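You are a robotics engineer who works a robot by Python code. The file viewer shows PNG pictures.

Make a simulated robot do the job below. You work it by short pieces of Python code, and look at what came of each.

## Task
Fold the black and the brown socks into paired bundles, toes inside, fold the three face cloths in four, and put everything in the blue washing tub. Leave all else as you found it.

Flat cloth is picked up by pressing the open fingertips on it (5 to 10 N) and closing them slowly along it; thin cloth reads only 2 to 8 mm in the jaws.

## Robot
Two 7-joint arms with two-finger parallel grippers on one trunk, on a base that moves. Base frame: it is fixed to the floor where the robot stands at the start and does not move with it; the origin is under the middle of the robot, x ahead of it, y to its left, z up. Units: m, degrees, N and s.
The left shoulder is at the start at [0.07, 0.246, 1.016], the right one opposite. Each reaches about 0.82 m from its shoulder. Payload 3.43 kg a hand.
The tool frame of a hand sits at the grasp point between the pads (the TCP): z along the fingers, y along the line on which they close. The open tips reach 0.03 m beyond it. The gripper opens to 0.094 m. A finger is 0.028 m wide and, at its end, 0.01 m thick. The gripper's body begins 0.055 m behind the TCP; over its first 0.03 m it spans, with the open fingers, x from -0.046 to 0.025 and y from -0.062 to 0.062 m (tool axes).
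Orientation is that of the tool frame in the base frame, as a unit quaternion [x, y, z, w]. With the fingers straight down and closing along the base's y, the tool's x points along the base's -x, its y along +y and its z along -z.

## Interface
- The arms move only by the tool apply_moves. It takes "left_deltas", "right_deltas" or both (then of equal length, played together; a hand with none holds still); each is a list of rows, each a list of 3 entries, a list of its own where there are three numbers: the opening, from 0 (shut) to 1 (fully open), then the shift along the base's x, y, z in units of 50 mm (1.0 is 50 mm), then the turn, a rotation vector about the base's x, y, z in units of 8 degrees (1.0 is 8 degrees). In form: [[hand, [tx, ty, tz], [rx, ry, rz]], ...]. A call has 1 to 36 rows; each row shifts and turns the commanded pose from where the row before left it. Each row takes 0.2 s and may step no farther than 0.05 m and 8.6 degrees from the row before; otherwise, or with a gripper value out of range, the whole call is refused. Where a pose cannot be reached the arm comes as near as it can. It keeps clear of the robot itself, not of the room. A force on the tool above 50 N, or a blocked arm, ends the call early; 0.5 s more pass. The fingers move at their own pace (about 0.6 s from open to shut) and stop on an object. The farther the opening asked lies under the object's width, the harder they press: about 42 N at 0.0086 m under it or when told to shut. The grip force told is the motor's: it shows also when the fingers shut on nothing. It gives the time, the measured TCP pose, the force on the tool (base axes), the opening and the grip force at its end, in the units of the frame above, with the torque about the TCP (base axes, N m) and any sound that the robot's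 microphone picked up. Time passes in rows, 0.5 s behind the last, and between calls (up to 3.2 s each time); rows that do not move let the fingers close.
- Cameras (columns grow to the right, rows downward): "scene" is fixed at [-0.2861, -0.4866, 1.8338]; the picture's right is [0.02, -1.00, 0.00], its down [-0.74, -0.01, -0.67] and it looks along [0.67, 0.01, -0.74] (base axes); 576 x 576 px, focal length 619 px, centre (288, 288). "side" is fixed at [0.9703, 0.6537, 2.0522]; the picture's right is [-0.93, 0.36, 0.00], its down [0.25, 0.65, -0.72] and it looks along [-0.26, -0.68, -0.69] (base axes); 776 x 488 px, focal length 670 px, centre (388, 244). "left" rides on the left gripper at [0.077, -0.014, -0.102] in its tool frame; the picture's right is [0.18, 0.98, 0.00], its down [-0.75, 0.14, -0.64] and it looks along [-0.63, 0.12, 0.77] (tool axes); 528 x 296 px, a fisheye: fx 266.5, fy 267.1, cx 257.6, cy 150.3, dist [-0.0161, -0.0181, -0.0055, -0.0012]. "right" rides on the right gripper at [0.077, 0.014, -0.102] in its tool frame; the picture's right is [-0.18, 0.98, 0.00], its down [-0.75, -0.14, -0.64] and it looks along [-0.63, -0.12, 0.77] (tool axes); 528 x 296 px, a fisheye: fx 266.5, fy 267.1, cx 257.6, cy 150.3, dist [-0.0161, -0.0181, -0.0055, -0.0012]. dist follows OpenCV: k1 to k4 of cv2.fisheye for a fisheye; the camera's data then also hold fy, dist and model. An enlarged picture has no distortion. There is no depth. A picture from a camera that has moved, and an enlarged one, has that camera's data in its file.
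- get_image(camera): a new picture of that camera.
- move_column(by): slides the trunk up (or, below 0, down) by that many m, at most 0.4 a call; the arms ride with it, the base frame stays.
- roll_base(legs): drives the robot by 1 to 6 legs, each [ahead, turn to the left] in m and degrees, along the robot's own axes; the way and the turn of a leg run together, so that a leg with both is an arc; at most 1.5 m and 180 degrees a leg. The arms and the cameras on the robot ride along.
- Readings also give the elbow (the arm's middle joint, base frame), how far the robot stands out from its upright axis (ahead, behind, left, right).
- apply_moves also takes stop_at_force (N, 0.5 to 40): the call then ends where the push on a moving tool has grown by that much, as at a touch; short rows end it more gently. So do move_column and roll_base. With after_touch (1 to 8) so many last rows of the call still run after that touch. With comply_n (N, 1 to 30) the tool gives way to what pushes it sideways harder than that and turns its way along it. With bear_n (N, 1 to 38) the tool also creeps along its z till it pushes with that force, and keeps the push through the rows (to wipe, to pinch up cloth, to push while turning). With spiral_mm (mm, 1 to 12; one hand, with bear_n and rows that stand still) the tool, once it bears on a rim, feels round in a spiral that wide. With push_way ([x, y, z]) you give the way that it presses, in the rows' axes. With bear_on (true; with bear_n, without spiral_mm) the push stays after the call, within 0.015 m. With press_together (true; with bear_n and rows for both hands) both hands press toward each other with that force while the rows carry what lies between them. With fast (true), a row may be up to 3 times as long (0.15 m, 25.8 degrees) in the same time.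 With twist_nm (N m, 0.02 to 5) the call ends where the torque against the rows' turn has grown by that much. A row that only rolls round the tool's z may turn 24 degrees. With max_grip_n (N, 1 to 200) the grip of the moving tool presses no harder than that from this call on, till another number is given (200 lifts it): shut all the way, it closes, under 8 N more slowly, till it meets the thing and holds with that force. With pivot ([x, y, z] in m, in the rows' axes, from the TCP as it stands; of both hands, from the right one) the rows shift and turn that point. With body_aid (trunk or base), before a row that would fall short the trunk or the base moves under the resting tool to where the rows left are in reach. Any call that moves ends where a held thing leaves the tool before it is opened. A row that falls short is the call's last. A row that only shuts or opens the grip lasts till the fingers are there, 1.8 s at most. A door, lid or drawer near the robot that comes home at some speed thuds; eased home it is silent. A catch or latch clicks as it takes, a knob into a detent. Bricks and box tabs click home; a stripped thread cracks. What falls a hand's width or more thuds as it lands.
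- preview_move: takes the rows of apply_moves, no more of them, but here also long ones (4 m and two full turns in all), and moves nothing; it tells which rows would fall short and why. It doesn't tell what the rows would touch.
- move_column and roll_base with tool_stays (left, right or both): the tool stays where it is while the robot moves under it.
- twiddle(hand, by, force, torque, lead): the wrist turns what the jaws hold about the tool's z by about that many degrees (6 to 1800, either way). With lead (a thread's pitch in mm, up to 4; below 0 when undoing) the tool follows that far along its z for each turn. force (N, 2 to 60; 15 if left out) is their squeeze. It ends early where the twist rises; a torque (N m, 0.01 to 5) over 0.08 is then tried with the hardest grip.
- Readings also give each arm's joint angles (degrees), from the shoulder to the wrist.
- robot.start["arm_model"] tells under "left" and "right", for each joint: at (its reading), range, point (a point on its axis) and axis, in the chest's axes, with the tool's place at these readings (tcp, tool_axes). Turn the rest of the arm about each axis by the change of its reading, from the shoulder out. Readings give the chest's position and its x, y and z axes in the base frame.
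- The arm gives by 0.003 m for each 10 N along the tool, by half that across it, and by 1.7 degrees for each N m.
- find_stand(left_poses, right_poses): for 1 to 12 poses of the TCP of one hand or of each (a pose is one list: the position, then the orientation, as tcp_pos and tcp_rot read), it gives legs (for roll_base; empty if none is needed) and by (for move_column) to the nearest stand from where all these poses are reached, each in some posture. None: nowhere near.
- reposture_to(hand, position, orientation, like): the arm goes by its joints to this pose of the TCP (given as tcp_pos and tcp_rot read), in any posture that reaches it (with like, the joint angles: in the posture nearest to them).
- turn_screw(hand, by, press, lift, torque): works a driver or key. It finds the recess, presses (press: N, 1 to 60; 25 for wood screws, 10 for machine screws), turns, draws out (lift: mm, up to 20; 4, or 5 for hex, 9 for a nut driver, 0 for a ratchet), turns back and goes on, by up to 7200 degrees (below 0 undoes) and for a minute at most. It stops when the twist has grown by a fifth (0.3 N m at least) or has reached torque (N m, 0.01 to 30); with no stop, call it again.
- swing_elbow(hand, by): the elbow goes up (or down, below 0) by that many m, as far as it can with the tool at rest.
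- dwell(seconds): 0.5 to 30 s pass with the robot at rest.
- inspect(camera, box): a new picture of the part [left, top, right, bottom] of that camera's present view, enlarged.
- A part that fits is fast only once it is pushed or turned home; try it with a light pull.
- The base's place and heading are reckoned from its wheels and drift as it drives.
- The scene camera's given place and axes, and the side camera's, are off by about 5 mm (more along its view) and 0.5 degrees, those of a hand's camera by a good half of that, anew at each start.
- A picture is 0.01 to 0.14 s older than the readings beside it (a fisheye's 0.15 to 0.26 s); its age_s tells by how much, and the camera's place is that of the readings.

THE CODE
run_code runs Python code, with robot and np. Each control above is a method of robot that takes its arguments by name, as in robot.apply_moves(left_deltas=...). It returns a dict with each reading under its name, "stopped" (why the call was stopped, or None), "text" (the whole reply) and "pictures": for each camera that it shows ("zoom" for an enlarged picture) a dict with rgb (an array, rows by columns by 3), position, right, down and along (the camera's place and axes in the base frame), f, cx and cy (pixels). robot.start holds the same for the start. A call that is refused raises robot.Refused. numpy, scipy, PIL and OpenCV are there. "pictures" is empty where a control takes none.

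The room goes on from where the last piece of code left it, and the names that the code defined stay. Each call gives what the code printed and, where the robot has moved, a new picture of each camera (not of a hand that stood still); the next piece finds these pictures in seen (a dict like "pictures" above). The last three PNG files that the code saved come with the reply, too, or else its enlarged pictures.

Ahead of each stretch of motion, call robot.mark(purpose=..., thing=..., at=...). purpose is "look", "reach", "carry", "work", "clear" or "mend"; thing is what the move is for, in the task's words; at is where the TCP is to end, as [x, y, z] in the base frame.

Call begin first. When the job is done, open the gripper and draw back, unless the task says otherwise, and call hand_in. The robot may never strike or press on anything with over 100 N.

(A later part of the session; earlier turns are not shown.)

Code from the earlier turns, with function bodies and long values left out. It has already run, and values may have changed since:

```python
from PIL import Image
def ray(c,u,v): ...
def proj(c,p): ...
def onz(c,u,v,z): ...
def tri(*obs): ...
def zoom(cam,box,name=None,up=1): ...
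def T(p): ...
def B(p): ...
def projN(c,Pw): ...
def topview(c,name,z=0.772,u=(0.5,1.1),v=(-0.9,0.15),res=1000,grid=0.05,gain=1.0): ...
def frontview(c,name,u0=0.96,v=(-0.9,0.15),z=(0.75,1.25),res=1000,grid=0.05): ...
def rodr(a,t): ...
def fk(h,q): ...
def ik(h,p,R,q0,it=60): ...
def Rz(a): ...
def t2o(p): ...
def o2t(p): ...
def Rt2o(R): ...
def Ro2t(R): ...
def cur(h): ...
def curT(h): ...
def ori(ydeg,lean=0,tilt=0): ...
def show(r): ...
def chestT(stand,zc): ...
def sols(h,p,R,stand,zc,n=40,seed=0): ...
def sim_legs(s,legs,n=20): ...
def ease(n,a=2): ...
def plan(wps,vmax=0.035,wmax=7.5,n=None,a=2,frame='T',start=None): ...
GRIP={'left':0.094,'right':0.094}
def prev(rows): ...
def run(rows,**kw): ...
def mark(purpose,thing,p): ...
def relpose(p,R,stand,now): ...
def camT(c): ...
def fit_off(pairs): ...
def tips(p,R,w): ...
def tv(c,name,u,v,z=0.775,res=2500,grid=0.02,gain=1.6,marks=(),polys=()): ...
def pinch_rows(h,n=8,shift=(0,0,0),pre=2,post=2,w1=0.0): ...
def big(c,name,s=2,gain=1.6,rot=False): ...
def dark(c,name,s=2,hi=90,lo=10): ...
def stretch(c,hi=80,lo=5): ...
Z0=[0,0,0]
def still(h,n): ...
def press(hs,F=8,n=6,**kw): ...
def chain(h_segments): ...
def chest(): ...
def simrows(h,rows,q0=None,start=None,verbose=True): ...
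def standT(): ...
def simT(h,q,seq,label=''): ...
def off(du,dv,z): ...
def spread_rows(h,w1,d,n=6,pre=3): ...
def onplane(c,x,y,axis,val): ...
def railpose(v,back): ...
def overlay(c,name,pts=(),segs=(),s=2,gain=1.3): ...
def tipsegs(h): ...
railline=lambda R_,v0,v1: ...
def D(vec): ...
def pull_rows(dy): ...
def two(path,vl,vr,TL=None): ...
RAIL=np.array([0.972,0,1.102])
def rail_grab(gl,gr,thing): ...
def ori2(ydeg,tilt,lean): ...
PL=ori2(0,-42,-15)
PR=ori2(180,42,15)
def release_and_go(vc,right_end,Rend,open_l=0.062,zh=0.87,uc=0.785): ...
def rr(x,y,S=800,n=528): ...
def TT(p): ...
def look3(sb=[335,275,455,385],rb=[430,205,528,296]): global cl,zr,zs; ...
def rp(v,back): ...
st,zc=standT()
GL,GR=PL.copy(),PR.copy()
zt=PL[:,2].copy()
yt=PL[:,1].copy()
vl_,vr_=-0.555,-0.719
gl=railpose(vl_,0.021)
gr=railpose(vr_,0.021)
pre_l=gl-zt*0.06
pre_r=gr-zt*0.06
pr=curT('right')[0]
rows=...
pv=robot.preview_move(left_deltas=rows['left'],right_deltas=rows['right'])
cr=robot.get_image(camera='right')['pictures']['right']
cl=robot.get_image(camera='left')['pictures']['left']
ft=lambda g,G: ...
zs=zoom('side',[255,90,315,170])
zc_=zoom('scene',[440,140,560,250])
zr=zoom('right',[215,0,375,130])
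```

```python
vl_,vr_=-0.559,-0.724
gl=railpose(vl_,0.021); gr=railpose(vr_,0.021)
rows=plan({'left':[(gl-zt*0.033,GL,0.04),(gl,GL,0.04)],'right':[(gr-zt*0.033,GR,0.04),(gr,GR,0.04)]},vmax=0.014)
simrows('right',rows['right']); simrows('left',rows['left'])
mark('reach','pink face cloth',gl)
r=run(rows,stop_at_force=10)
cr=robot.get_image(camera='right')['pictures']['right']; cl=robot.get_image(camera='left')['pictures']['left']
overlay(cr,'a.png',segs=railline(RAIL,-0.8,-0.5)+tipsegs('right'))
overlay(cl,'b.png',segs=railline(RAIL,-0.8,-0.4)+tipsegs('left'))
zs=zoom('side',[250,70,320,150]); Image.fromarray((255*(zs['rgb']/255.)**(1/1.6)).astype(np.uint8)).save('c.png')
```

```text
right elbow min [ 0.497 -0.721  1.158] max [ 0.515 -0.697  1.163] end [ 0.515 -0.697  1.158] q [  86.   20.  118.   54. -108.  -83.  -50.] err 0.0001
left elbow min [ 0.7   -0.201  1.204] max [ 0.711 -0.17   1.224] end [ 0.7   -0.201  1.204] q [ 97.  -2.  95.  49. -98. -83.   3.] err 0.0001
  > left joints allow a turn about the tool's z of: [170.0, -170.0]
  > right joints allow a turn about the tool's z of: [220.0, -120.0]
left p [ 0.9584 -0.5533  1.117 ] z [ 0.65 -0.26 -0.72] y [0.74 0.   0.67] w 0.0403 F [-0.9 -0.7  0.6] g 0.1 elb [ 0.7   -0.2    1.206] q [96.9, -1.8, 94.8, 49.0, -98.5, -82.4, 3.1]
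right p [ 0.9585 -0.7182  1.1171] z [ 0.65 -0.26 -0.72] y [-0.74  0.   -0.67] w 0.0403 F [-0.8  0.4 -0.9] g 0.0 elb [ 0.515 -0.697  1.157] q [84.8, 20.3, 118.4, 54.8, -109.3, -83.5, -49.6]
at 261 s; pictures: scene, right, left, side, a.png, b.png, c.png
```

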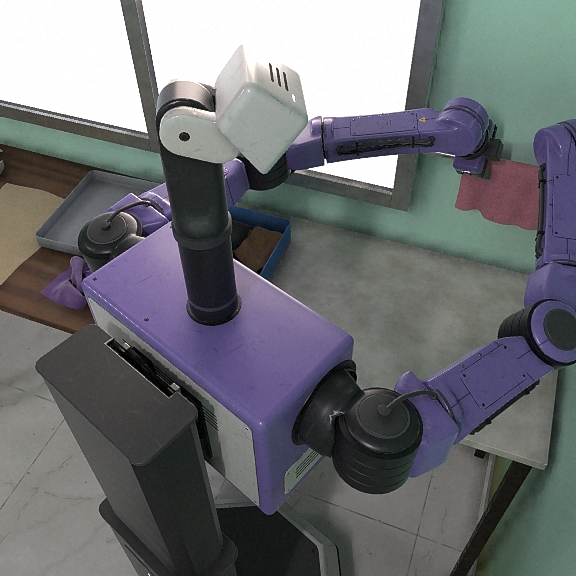

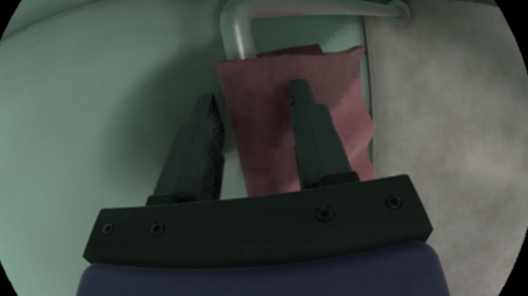

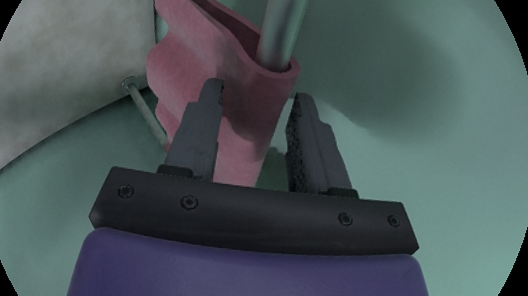

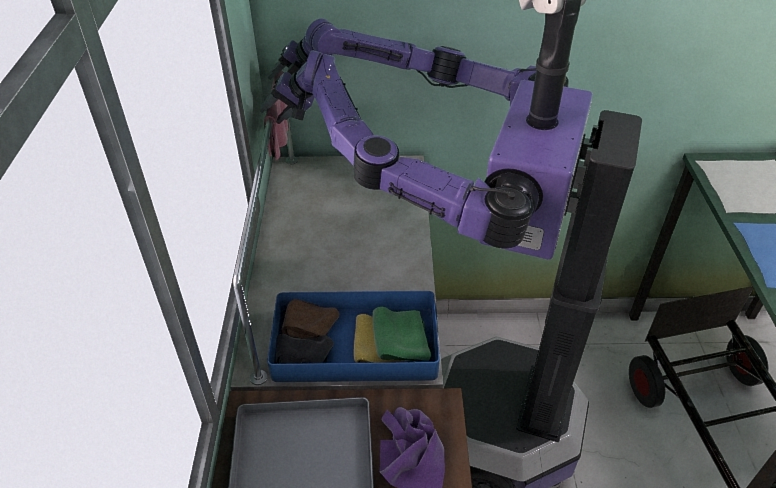

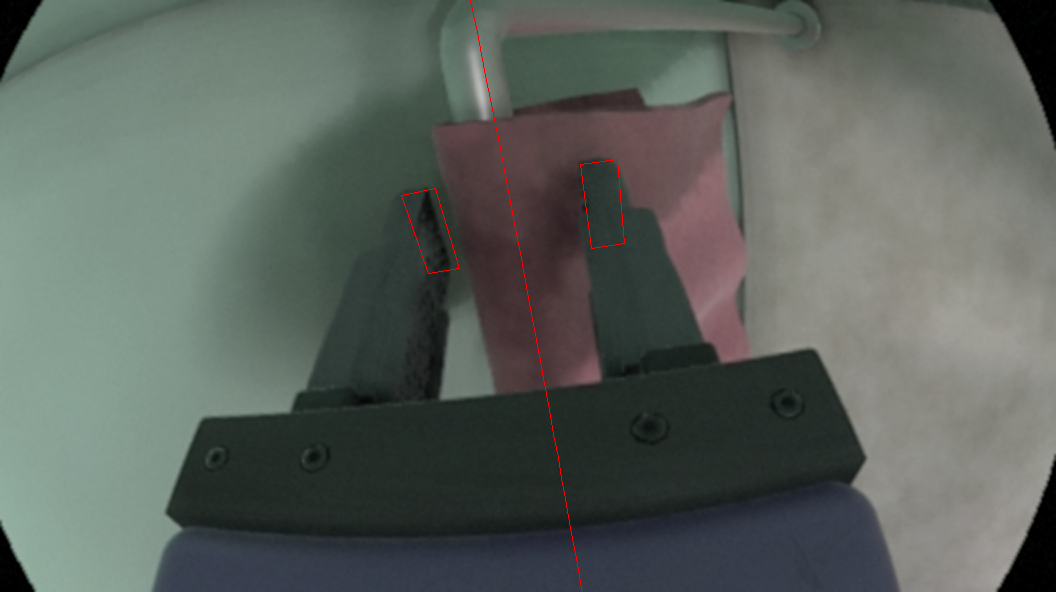

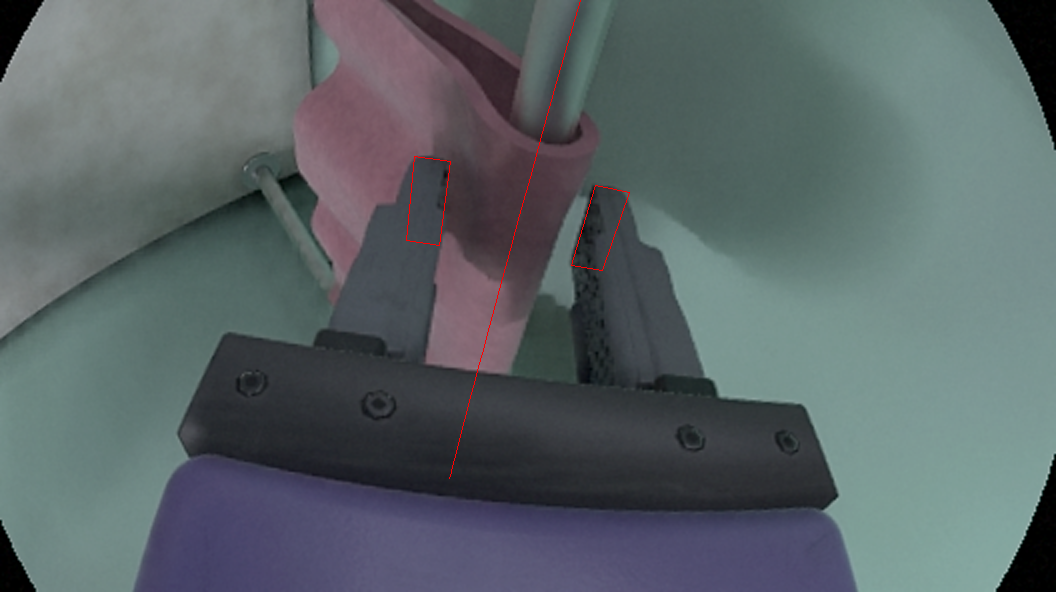

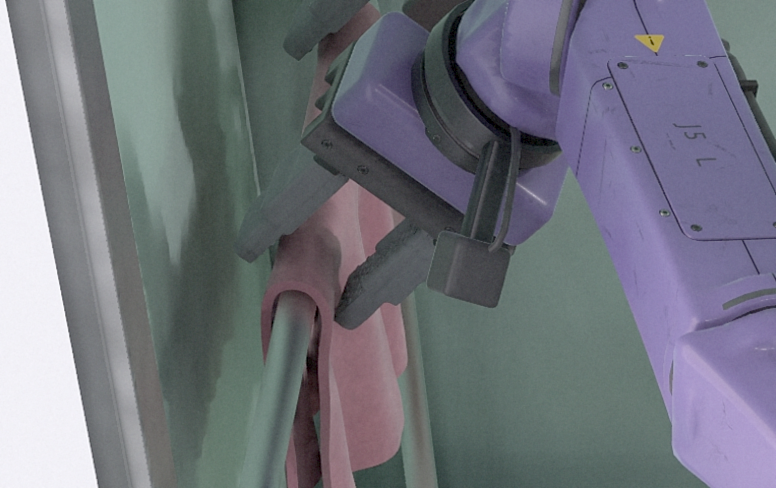

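```python
F0={h:T(r[h+'_force']) for h in ('left','right')}; P0={h:curT(h)[0] for h in F0}
zp=np.array([0.6691,0,-0.7431])
mark('work','pink face cloth',gl-zp*0.033)
sh={'left':0.0,'right':0.002}
r=run({h:[[0.0,D(yt*sh[h]),Z0]]+[[0.0,Z0,Z0]]*4 for h in F0},max_grip_n=9)
dy={}
for h in F0:
    dF=(T(r[h+'_force'])-F0[h])@yt; dp=(curT(h)[0]-P0[h])@yt-sh[h]; dy[h]=float(np.clip(1.3*dp,-0.005,0.005))
    print(h,'dF',round(dF,2),'dp',round(dp,4),'w',r[h+'_width'])
    assert 0.017<r[h+'_width']<0.027
zt_save=zt; zt=zp
r=run({h:pull_rows(dy[h]) for h in F0},max_grip_n=9)
zt=zt_save
cr=robot.get_image(camera='right')['pictures']['right']; cl=robot.get_image(camera='left')['pictures']['left']
big(cr,'a.png',2); big(cl,'b.png',2)
zs=zoom('side',[250,70,330,170]); Image.fromarray((255*(zs['rgb']/255.)**(1/1.6)).astype(np.uint8)).save('c.png')
```

```text
> left joints allow a turn about the tool's z of: [170.0, -170.0]
  > right joints allow a turn about the tool's z of: [220.0, -120.0]
left p [ 0.9589 -0.5535  1.1172] z [ 0.65 -0.26 -0.72] y [0.74 0.   0.67] w 0.0217 F [ 1.5 -0.9  1.9] g 6.7 elb [ 0.7   -0.2    1.206] q [97.0, -1.8, 94.7, 49.0, -98.5, -82.3, 3.2]
right p [ 0.96   -0.7185  1.118 ] z [ 0.64 -0.26 -0.72] y [-0.75  0.   -0.66] w 0.022 F [-2.5  2.4 -1.3] g 8.0 elb [ 0.517 -0.694  1.16 ] q [85.4, 19.6, 118.2, 53.4, -108.8, -83.7, -50.2]
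left dF 2.69 dp 0.0004 w 0.0217
right dF -1.51 dp -0.0003 w 0.022
  > left joints allow a turn about the tool's z of: [180.0, -160.0]
  > right joints allow a turn about the tool's z of: [220.0, -120.0]
left p [ 0.9373 -0.5527  1.1416] z [ 0.64 -0.26 -0.72] y [0.75 0.   0.67] w 0.0115 F [-0.5 -0.3  0.5] g 6.0 elb [ 0.702 -0.193  1.216] q [99.1, -0.3, 96.3, 54.2, -96.0, -87.7, 7.2]
right p [ 0.9384 -0.718   1.1429] z [ 0.64 -0.26 -0.72] y [-0.75  0.   -0.67] w 0.0112 F [-0.3  0.6 -2. ] g 9.7 elb [ 0.504 -0.712  1.165] q [86.5, 24.1, 118.3, 61.1, -104.9, -89.1, -46.2]
at 266 s; pictures: scene, right, left, side, a.png, b.png, c.png
```

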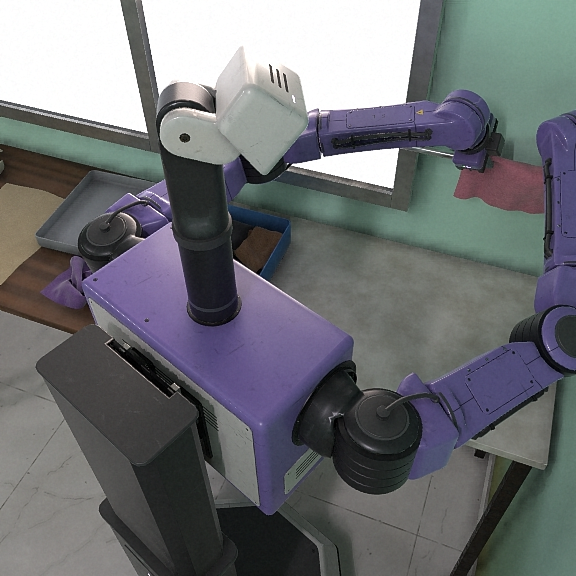

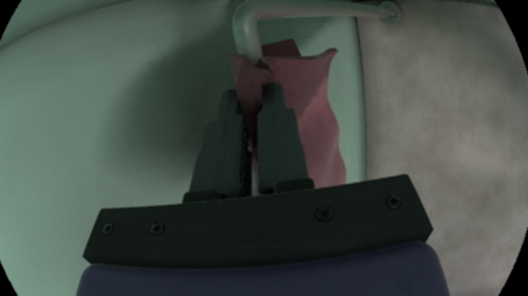

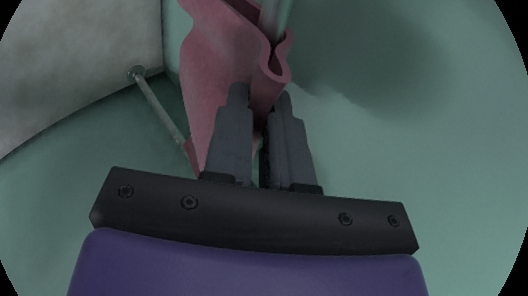

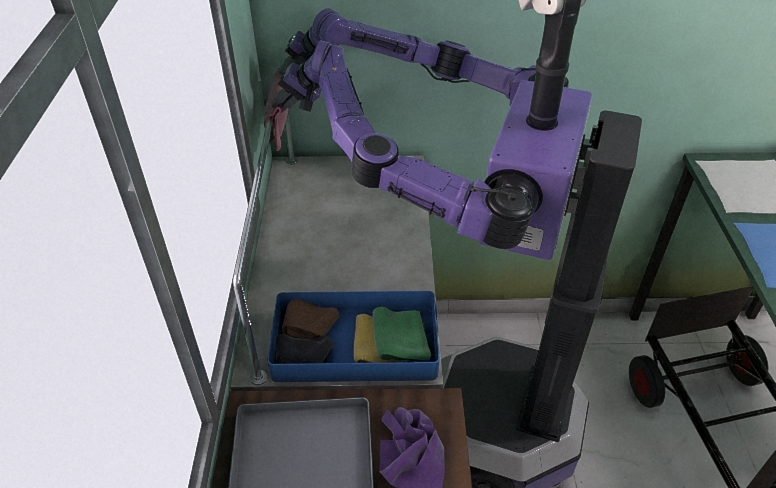

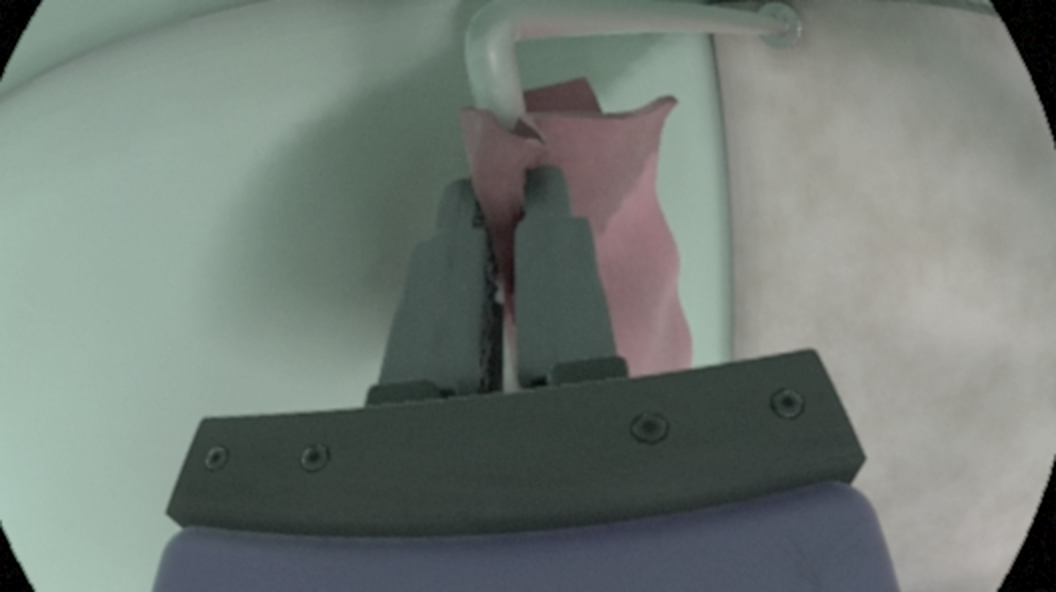

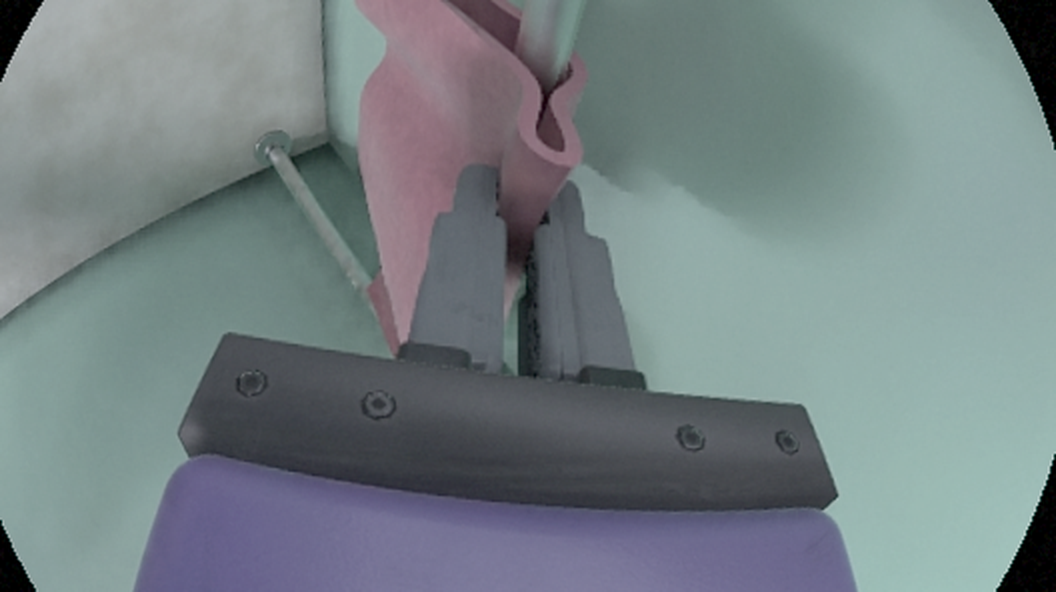

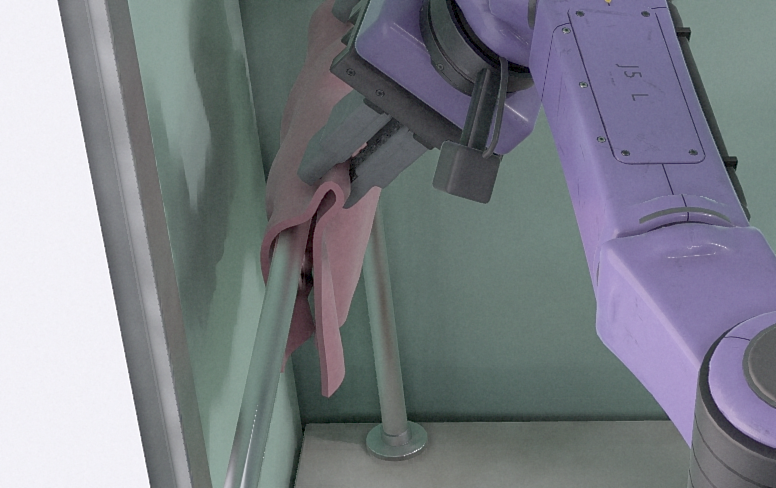

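```python
pl=curT('left')[0]; pr=curT('right')[0]; print(pl,pr)
def twoL(path,vl,vr):
    wl=[];wr=[]
    for u_,dv,z_,tl in path:
        wl.append(((u_,vl+dv,z_),ori2(0,-tl,-15),0)); wr.append(((u_,vr+dv,z_),ori2(180,tl,15),0))
    return {'left':wl,'right':wr}
DV=0.25
path1=[(0.898,0.02,1.170,42),(0.85,0.085,1.175,42),(0.815,0.17,1.135,42),(0.825,0.235,1.04,42),(0.845,DV,0.965,42)]
rows1=plan(twoL(path1,pl[1],pr[1]),vmax=0.028)
print(len(rows1['left']))
oL=simrows('left',rows1['left']); oR=simrows('right',rows1['right'])
print(np.array([o[1] for o in oR]).round(3)[::2])
st,zc=standT()
path2=[(0.843,DV,0.93,42),(0.825,DV,0.912,42),(0.785,DV,0.872,42),(0.75,DV,0.838,42),(0.728,DV,0.822,42)]
w2=twoL([path1[-1]]+path2,pl[1],pr[1])
qL=simT('left',oL[-1][0],[(p,R,st,zc) for p,R,_ in w2['left']],'L')
qR=simT('right',oR[-1][0],[(p,R,st,zc) for p,R,_ in w2['right']],'R')
vc=-0.644+DV
seq=[w2['left'][-1][:2],((0.715,pl[1]+DV-0.005,0.89),ori(28,0,-24)),((0.75,vc+0.045,0.90),ori(62,0,-8)),((0.788,vc,0.87),ori(90)),((0.788,vc,0.817),ori(90)),((0.788,vc,0.92),ori(90)),((0.76,-0.22,1.0),ori(45)),((0.72,-0.046,0.98),ori(0,0,12)),((0.72,-0.046,0.93),ori(0,0,36)),((0.82,-0.046,0.85),ori(0,0,36))]
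qL2=simT('left',qL,[(p,R,st,zc) for p,R in seq],'L')
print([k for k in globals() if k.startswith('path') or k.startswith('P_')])
```

```text
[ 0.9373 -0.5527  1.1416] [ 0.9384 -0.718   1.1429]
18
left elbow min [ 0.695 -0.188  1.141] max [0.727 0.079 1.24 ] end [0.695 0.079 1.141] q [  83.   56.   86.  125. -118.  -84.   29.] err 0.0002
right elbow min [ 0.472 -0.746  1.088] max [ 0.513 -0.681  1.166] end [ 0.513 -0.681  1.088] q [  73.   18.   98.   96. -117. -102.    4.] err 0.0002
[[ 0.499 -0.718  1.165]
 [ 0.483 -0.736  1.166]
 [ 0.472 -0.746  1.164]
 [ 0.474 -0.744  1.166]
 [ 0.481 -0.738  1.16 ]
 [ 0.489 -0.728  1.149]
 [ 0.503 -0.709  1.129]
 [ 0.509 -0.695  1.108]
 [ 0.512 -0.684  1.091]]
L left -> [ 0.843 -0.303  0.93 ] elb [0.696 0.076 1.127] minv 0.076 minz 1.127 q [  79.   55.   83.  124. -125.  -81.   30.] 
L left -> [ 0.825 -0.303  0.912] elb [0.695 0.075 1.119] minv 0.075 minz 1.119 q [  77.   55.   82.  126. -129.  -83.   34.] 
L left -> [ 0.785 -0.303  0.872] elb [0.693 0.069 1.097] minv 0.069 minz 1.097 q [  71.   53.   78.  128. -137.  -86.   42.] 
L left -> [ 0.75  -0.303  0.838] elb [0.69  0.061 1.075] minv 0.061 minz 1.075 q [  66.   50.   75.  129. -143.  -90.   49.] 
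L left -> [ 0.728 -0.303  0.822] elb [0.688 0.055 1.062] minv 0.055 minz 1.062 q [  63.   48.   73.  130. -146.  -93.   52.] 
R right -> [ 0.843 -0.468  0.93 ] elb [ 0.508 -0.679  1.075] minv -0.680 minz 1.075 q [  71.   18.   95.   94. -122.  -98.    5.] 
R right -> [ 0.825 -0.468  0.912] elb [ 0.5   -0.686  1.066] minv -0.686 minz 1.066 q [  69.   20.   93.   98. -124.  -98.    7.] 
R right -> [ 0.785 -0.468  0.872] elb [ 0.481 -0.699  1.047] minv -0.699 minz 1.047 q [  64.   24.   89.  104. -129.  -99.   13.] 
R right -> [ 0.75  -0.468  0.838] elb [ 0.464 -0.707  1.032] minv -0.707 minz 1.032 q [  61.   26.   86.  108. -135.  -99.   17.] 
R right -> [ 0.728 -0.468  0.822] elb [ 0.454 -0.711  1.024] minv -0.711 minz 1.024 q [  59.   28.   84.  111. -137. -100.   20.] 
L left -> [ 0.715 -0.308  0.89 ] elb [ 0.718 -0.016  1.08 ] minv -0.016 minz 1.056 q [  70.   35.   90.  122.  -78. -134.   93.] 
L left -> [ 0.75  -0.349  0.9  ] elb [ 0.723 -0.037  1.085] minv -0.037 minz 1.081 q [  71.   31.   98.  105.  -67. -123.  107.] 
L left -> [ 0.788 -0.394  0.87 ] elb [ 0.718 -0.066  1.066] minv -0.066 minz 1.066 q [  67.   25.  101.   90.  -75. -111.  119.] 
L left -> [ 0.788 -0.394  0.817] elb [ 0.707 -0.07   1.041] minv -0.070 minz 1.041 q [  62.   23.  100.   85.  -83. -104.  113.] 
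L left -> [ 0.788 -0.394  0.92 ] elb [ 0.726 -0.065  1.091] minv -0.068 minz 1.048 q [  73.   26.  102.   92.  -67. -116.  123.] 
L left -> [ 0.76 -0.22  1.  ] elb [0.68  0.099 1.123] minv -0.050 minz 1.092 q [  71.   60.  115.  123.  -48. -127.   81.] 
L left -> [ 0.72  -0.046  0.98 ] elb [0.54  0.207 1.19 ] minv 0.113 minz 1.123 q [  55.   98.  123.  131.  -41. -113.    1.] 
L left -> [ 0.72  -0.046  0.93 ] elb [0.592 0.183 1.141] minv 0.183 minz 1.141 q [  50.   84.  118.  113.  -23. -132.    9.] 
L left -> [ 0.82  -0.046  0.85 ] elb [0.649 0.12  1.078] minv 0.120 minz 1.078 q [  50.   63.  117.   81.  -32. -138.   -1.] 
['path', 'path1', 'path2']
at 266 s; pictures: none, as the robot has not moved
```

```python
for path1 in ([(0.915,0.022,1.19,42),(0.892,0.06,1.228,42),(0.862,0.13,1.205,42),(0.845,0.205,1.10,42),(0.845,DV,0.965,42)],
              [(0.912,0.03,1.18,42),(0.878,0.085,1.208,42),(0.848,0.16,1.185,42),(0.84,0.22,1.09,42),(0.845,DV,0.965,42)],
              [(0.905,0.045,1.17,42),(0.862,0.12,1.18,42),(0.832,0.195,1.15,42),(0.835,0.24,1.06,42),(0.845,DV,0.965,42)]):
    rows1=plan(twoL(path1,pl[1],pr[1]),vmax=0.028)
    print(len(rows1['left']))
    oL=simrows('left',rows1['left']); oR=simrows('right',rows1['right'])
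    print(np.array([o[1][1] for o in oR]).round(3))
```

```text
19
left elbow min [ 0.694 -0.19   1.136] max [0.725 0.079 1.255] end [0.694 0.079 1.136] q [  81.   56.   88.  125. -118.  -85.   28.] err 0.0002
right elbow min [ 0.498 -0.718  1.087] max [ 0.513 -0.681  1.196] end [ 0.513 -0.681  1.087] q [  73.   18.   98.   96. -118. -102.    4.] err 0.0002
[-0.714 -0.716 -0.718 -0.717 -0.716 -0.717 -0.717 -0.717 -0.716 -0.714
 -0.711 -0.708 -0.705 -0.701 -0.697 -0.692 -0.686 -0.683 -0.681]
19
left elbow min [ 0.695 -0.188  1.137] max [0.725 0.079 1.248] end [0.695 0.079 1.137] q [  81.   56.   87.  125. -118.  -85.   28.] err 0.0002
right elbow min [ 0.494 -0.723  1.089] max [ 0.514 -0.681  1.185] end [ 0.513 -0.681  1.089] q [  73.   18.   97.   96. -117. -102.    4.] err 0.0002
[-0.714 -0.717 -0.721 -0.723 -0.723 -0.722 -0.72  -0.718 -0.715 -0.712
 -0.709 -0.705 -0.701 -0.697 -0.693 -0.689 -0.685 -0.683 -0.681]
18
left elbow min [ 0.695 -0.185  1.138] max [0.727 0.079 1.237] end [0.695 0.079 1.138] q [  82.   56.   87.  125. -118.  -85.   29.] err 0.0002
right elbow min [ 0.49  -0.728  1.089] max [ 0.515 -0.681  1.173] end [ 0.513 -0.681  1.089] q [  73.   18.   97.   96. -117. -102.    5.] err 0.0002
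[-0.715 -0.719 -0.723 -0.726 -0.728 -0.727 -0.724 -0.719 -0.714 -0.711
 -0.706 -0.7   -0.694 -0.691 -0.688 -0.685 -0.682 -0.681]
at 266 s; pictures: none, as the robot has not moved
```

```python
path1=[(0.915,0.022,1.19,42),(0.892,0.06,1.228,42),(0.862,0.13,1.205,42),(0.845,0.205,1.10,42),(0.845,DV,0.965,42)]
VL,VR=pl[1],pr[1]
rows1=plan(twoL(path1,VL,VR),vmax=0.026)
mark('carry','pink face cloth',(0.728,VL+DV,0.822))
r=run(rows1,max_grip_n=25)
cr=robot.get_image(camera='right')['pictures']['right']; cl=robot.get_image(camera='left')['pictures']['left']
big(cr,'a.png',2); big(cl,'b.png',2)
zs=zoom('side',[260,130,400,290]); Image.fromarray((255*(zs['rgb']/255.)**(1/1.6)).astype(np.uint8)).save('c.png')
```

```text
> left joints allow a turn about the tool's z of: [290.0, -150.0]
  > right joints allow a turn about the tool's z of: [200.0, -190.0]
left p [ 0.8445 -0.3031  0.9655] z [ 0.65 -0.26 -0.72] y [ 0.74 -0.    0.67] w 0.0059 F [-0.6 -0.7  0.4] g 24.2 elb [0.695 0.079 1.136] q [81.2, 55.5, 87.6, 125.5, -117.9, -85.4, 28.5]
right p [ 0.8447 -0.4682  0.9652] z [ 0.64 -0.26 -0.72] y [-0.74  0.   -0.67] w 0.0056 F [-0.6  0.5 -1. ] g 22.7 elb [ 0.513 -0.68   1.084] q [72.4, 17.9, 98.5, 95.8, -117.5, -102.7, 4.2]
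at 271 s; pictures: scene, right, left, side, a.png, b.png, c.png
```

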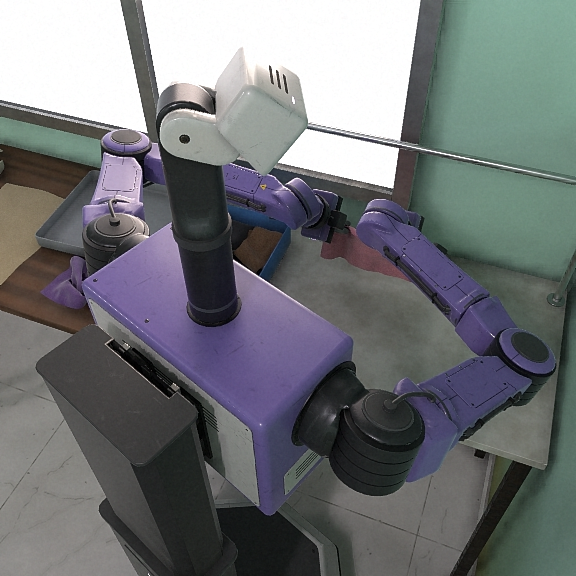

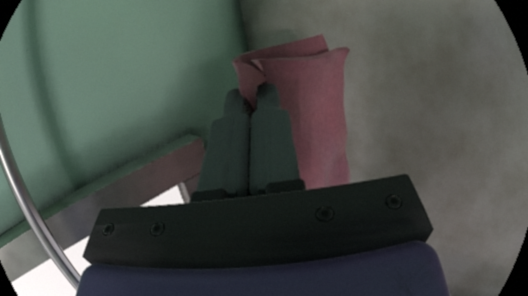

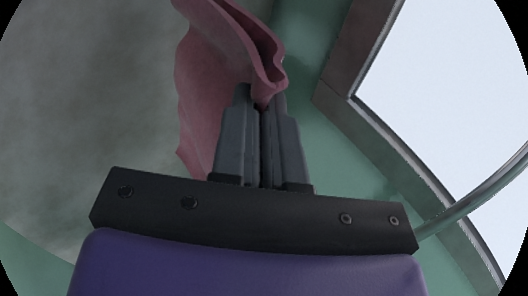

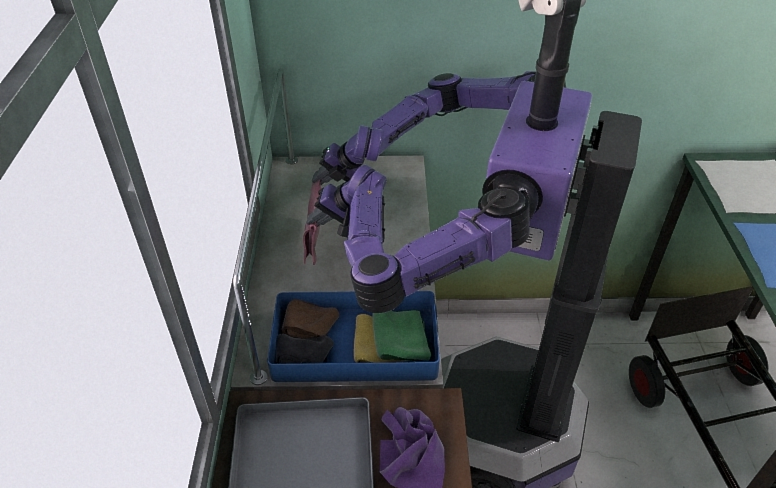

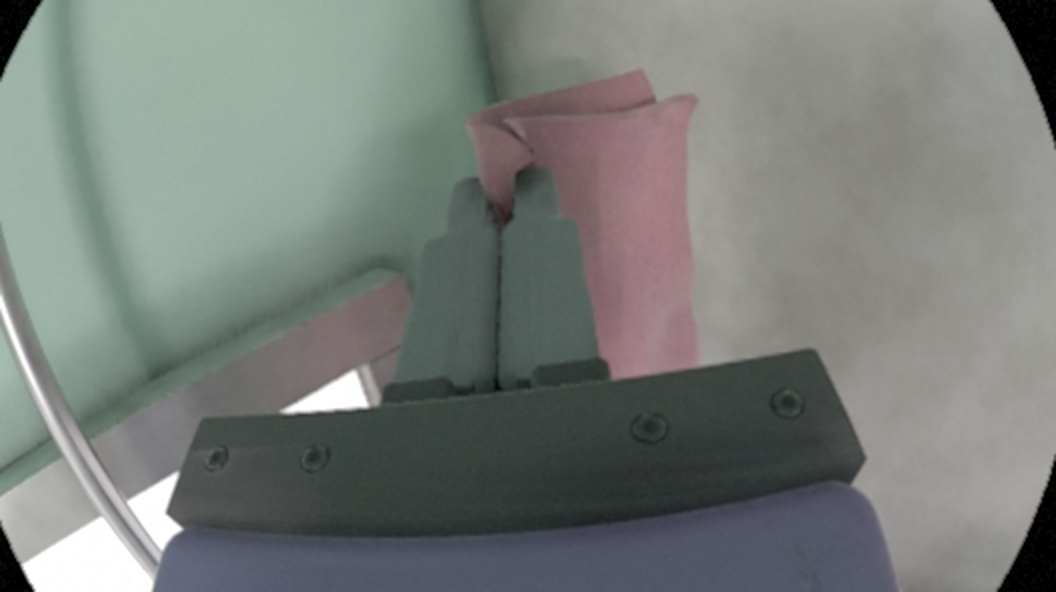

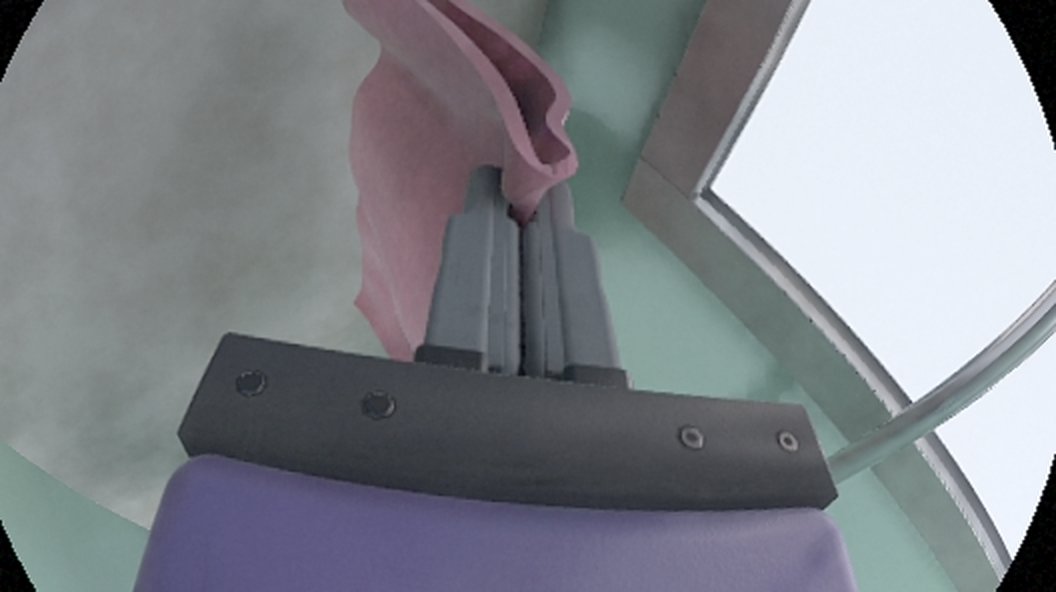

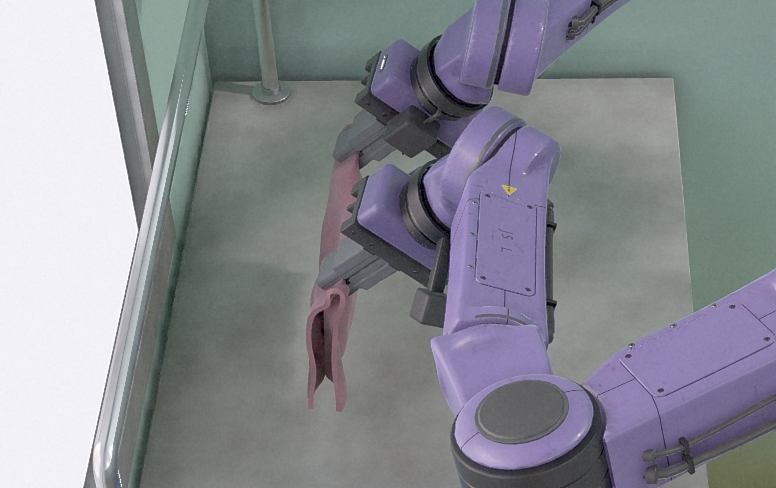

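```python
path2=[(0.843,DV,0.93,42),(0.825,DV,0.912,42),(0.785,DV,0.872,42),(0.75,DV,0.838,42),(0.728,DV,0.823,42)]
rows2=plan(twoL(path2,VL,VR),vmax=0.014)
print(len(rows2['left'])); simrows('left',rows2['left']); simrows('right',rows2['right'])
r=run(rows2,max_grip_n=25)
cr=robot.get_image(camera='right')['pictures']['right']; cl=robot.get_image(camera='left')['pictures']['left']
big(cr,'a.png',2); big(cl,'b.png',2)
zs=zoom('side',[280,170,420,300]); Image.fromarray((255*(zs['rgb']/255.)**(1/1.6)).astype(np.uint8)).save('c.png')
```

```text
16
left elbow min [0.685 0.058 1.057] max [0.695 0.078 1.134] end [0.685 0.058 1.057] q [  61.   49.   75.  130. -146.  -93.   51.] err 0.0001
right elbow min [ 0.452 -0.711  1.021] max [ 0.512 -0.679  1.082] end [ 0.452 -0.711  1.021] q [  58.   28.   85.  111. -137. -100.   19.] err 0.0001
  > left joints allow a turn about the tool's z of: [290.0, -160.0]
  > right joints allow a turn about the tool's z of: [190.0, -230.0]
left p [ 0.7284 -0.3028  0.8228] z [ 0.65 -0.26 -0.72] y [0.74 0.   0.67] w 0.0059 F [-0.3 -0.5  0.8] g 24.2 elb [0.685 0.057 1.06 ] q [62.3, 48.5, 74.1, 129.6, -146.6, -92.7, 51.9]
right p [ 0.7284 -0.4676  0.8231] z [ 0.65 -0.26 -0.72] y [-0.74  0.   -0.67] w 0.0056 F [-0.4  1.  -1.3] g 23.1 elb [ 0.454 -0.71   1.022] q [58.2, 28.0, 84.7, 110.9, -137.2, -100.7, 19.6]
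at 275 s; pictures: scene, right, left, side, a.png, b.png, c.png
```

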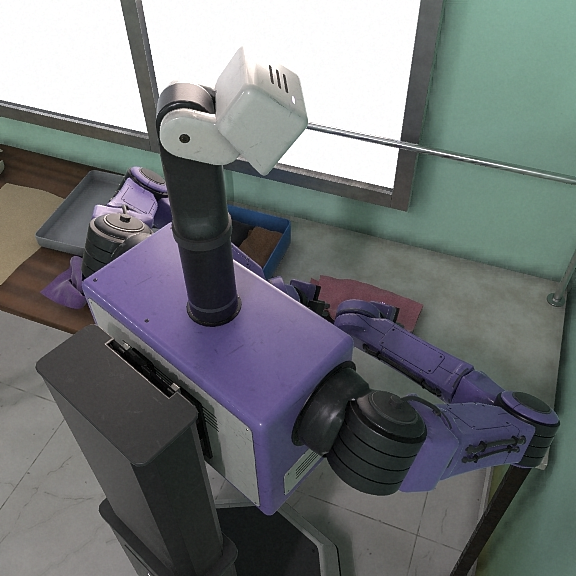

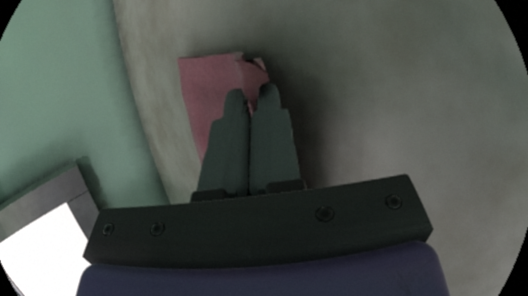

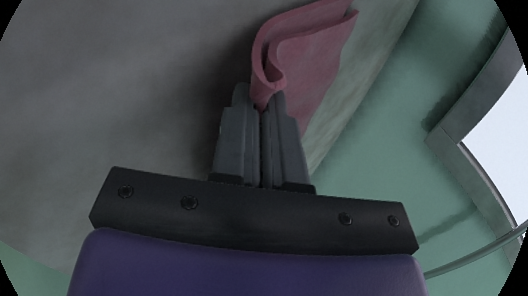

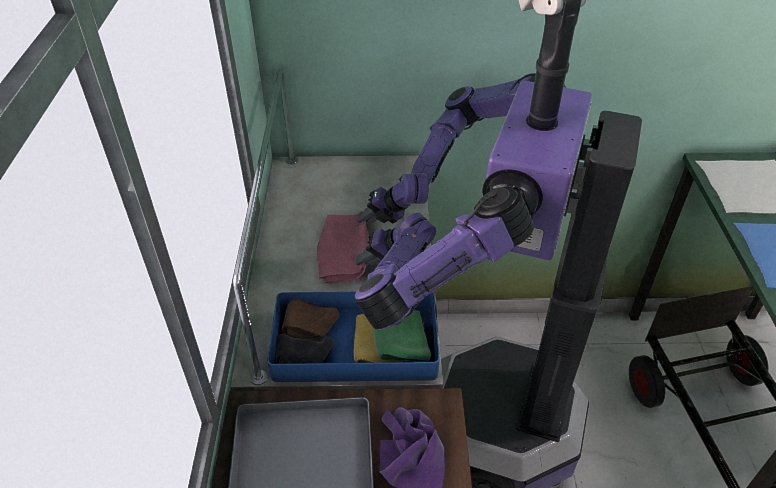

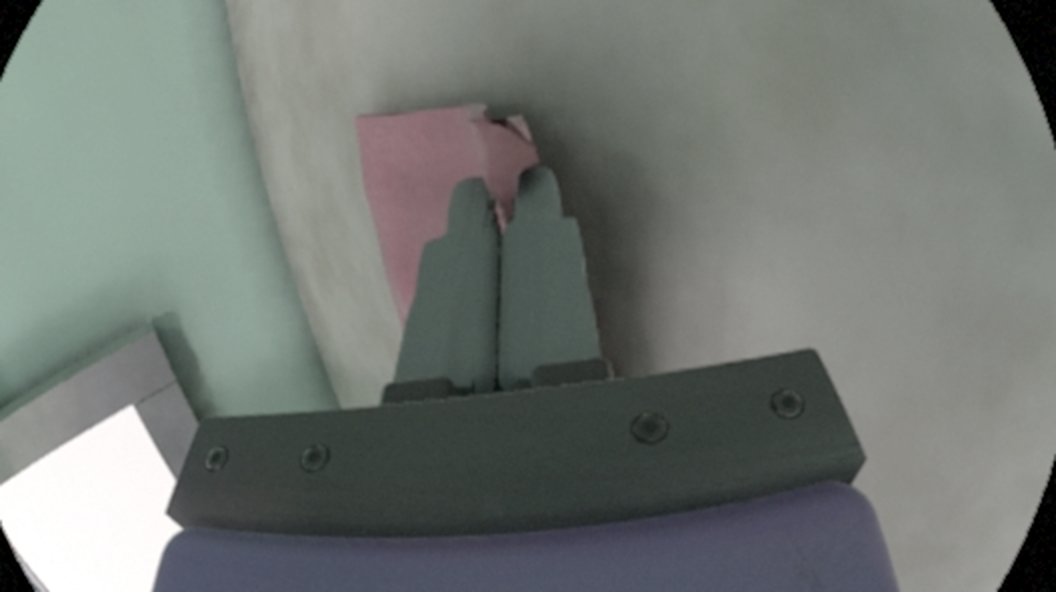

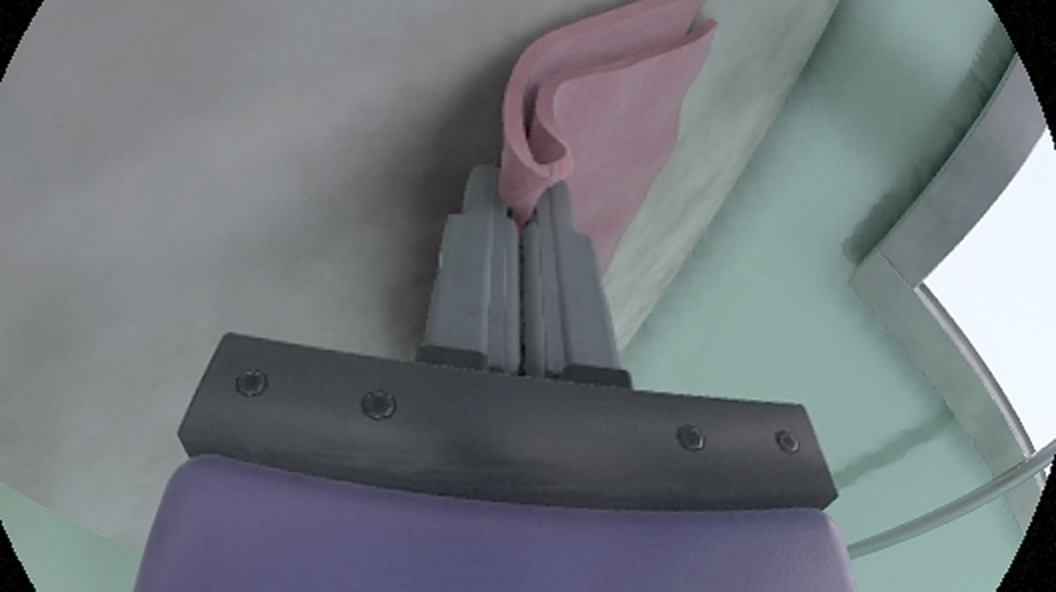

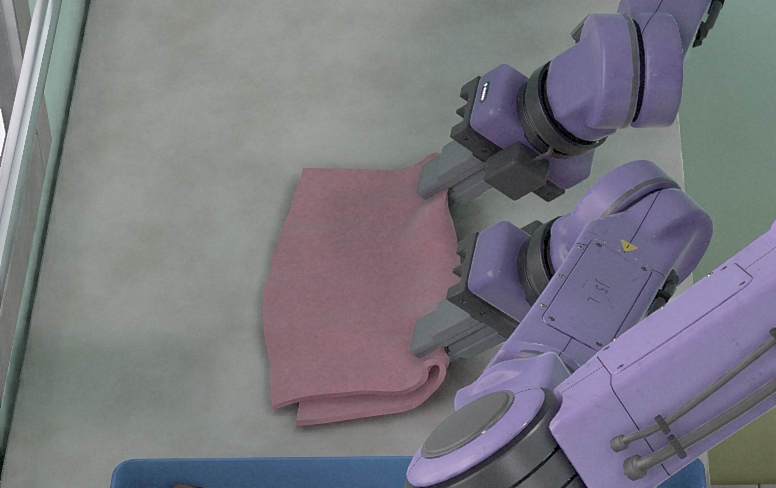

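```python
zs=zoom('side',[300,200,400,295]); tv(zs,'a.png',(0.68,0.92),(-0.56,-0.22),z=0.778,res=3000)
zc_=zoom('scene',[290,250,440,360]); tv(zc_,'b.png',(0.68,0.92),(-0.56,-0.22),z=0.778,res=3000)
zr=zoom('right',[160,20,300,160]); Image.fromarray((255*(zr['rgb']/255.)**(1/1.6)).astype(np.uint8)).save('c.png')
```

```text
at 275 s; pictures: a.png, b.png, c.png
```

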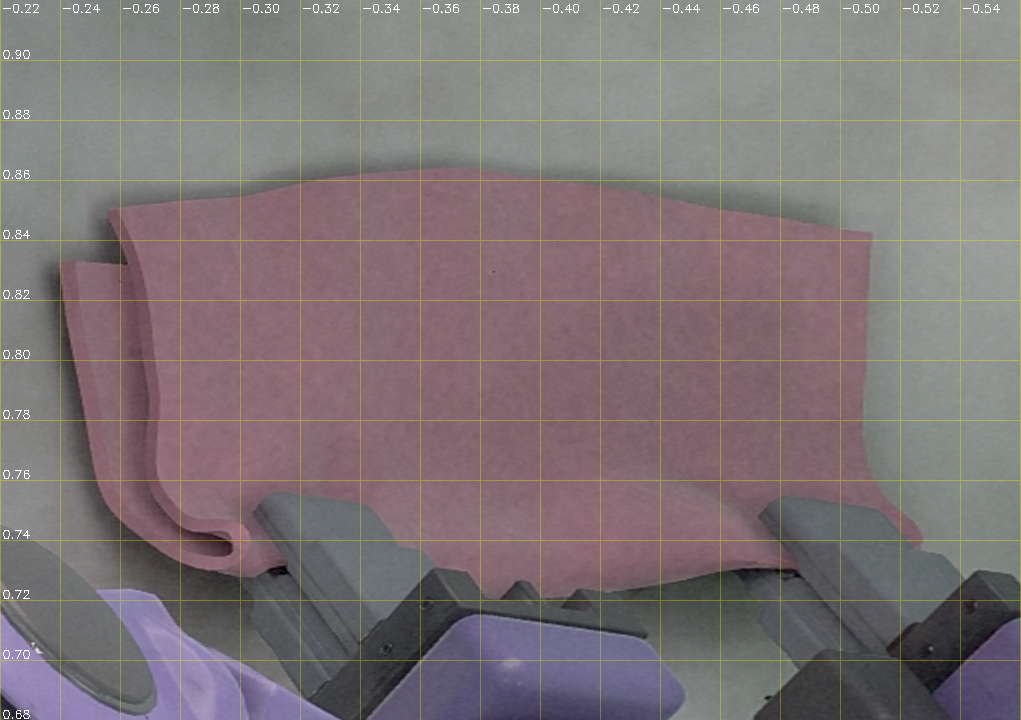

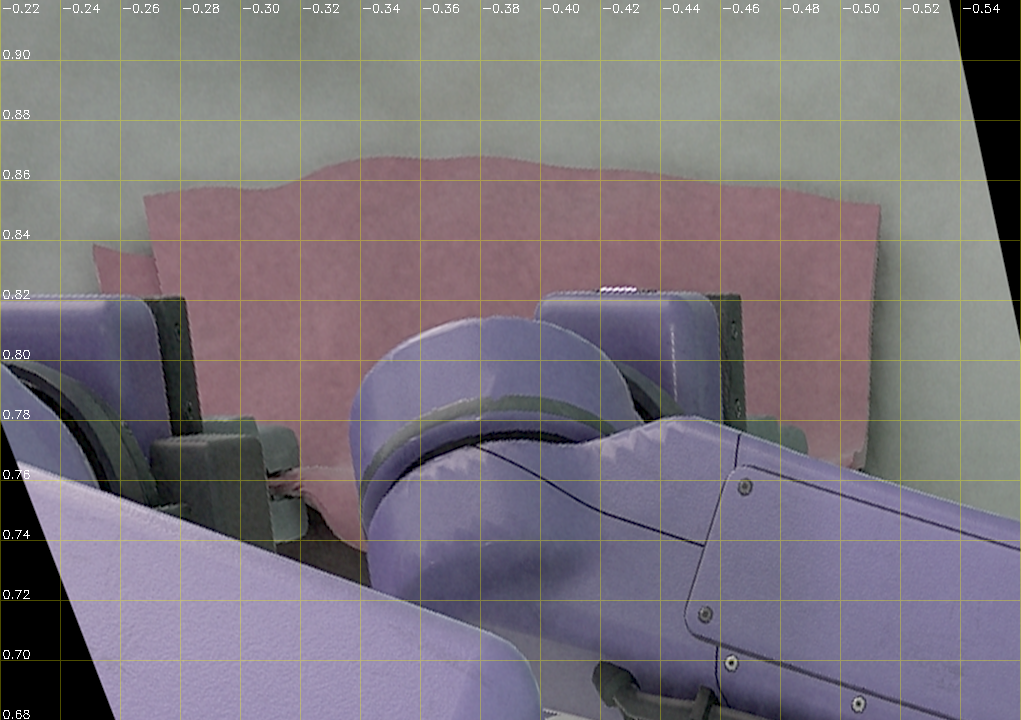

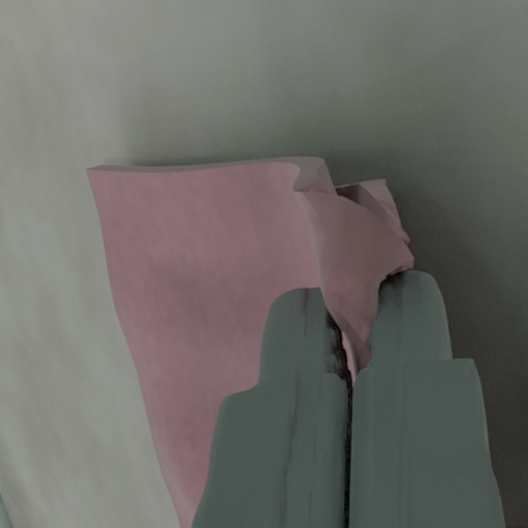

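```python
vc=-0.381
pl,Rl,wl_=curT('left');pr,Rr,wr_=curT('right'); z_=Rl[:,2]; y_=Rl[:,1]
GRIP.update(left=wl_,right=wr_)
segs=[({'left':[(pl+y_*0.006,None,0.028)],'right':[(pr+y_*0.006,None,0.026)]},dict(n=3,a=0)),
      ({'left':[(pl+y_*0.006-z_*0.03,None,0.03),((0.715,pl[1]-0.002,0.89),ori2(26,-26,-8),0.045),((0.75,vc+0.04,0.90),ori(62,0,-8),0.062),((0.786,vc,0.87),ori(90),0.062)],
        'right':[(pr+y_*0.006-z_*0.03,None,0.03),((0.765,pr[1]-0.006,0.935),PR,0.04),((0.84,pr[1]-0.025,1.06),PR,0.04),((0.89,-0.50,1.18),PR,0.04)]},dict(vmax=0.036,wmax=8))]
rows=chain(segs); print(len(rows['left']))
oL=simrows('left',rows['left']); oR=simrows('right',rows['right'])
print(np.array([o[1][1] for o in oR]).round(3))
# spacing of the two wrists on the way
print(np.array([np.linalg.norm(a[2]-b[2]) for a,b in zip(oL,oR)]).round(3))
print(robot.preview_move(left_deltas=rows['left'],right_deltas=rows['right'])['text'])
```

```text
20
left elbow min [ 0.684 -0.052  1.061] max [0.721 0.065 1.084] end [ 0.717 -0.052  1.065] q [  67.   27.  101.   92.  -74. -111.  119.] err 0.0002
right elbow min [ 0.452 -0.716  1.022] max [ 0.539 -0.656  1.181] end [ 0.539 -0.656  1.181] q [  90.   11.  115.   79.  -97. -115.   -9.] err 0.0002
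[-0.71  -0.71  -0.71  -0.711 -0.714 -0.716 -0.716 -0.716 -0.715 -0.714
 -0.713 -0.71  -0.707 -0.703 -0.697 -0.69  -0.681 -0.67  -0.661 -0.656]
[0.164 0.164 0.164 0.165 0.163 0.148 0.135 0.124 0.113 0.106 0.103 0.103
 0.108 0.117 0.133 0.156 0.187 0.224 0.252 0.266]
every row is in reach
at 275 s; pictures: scene, side
```

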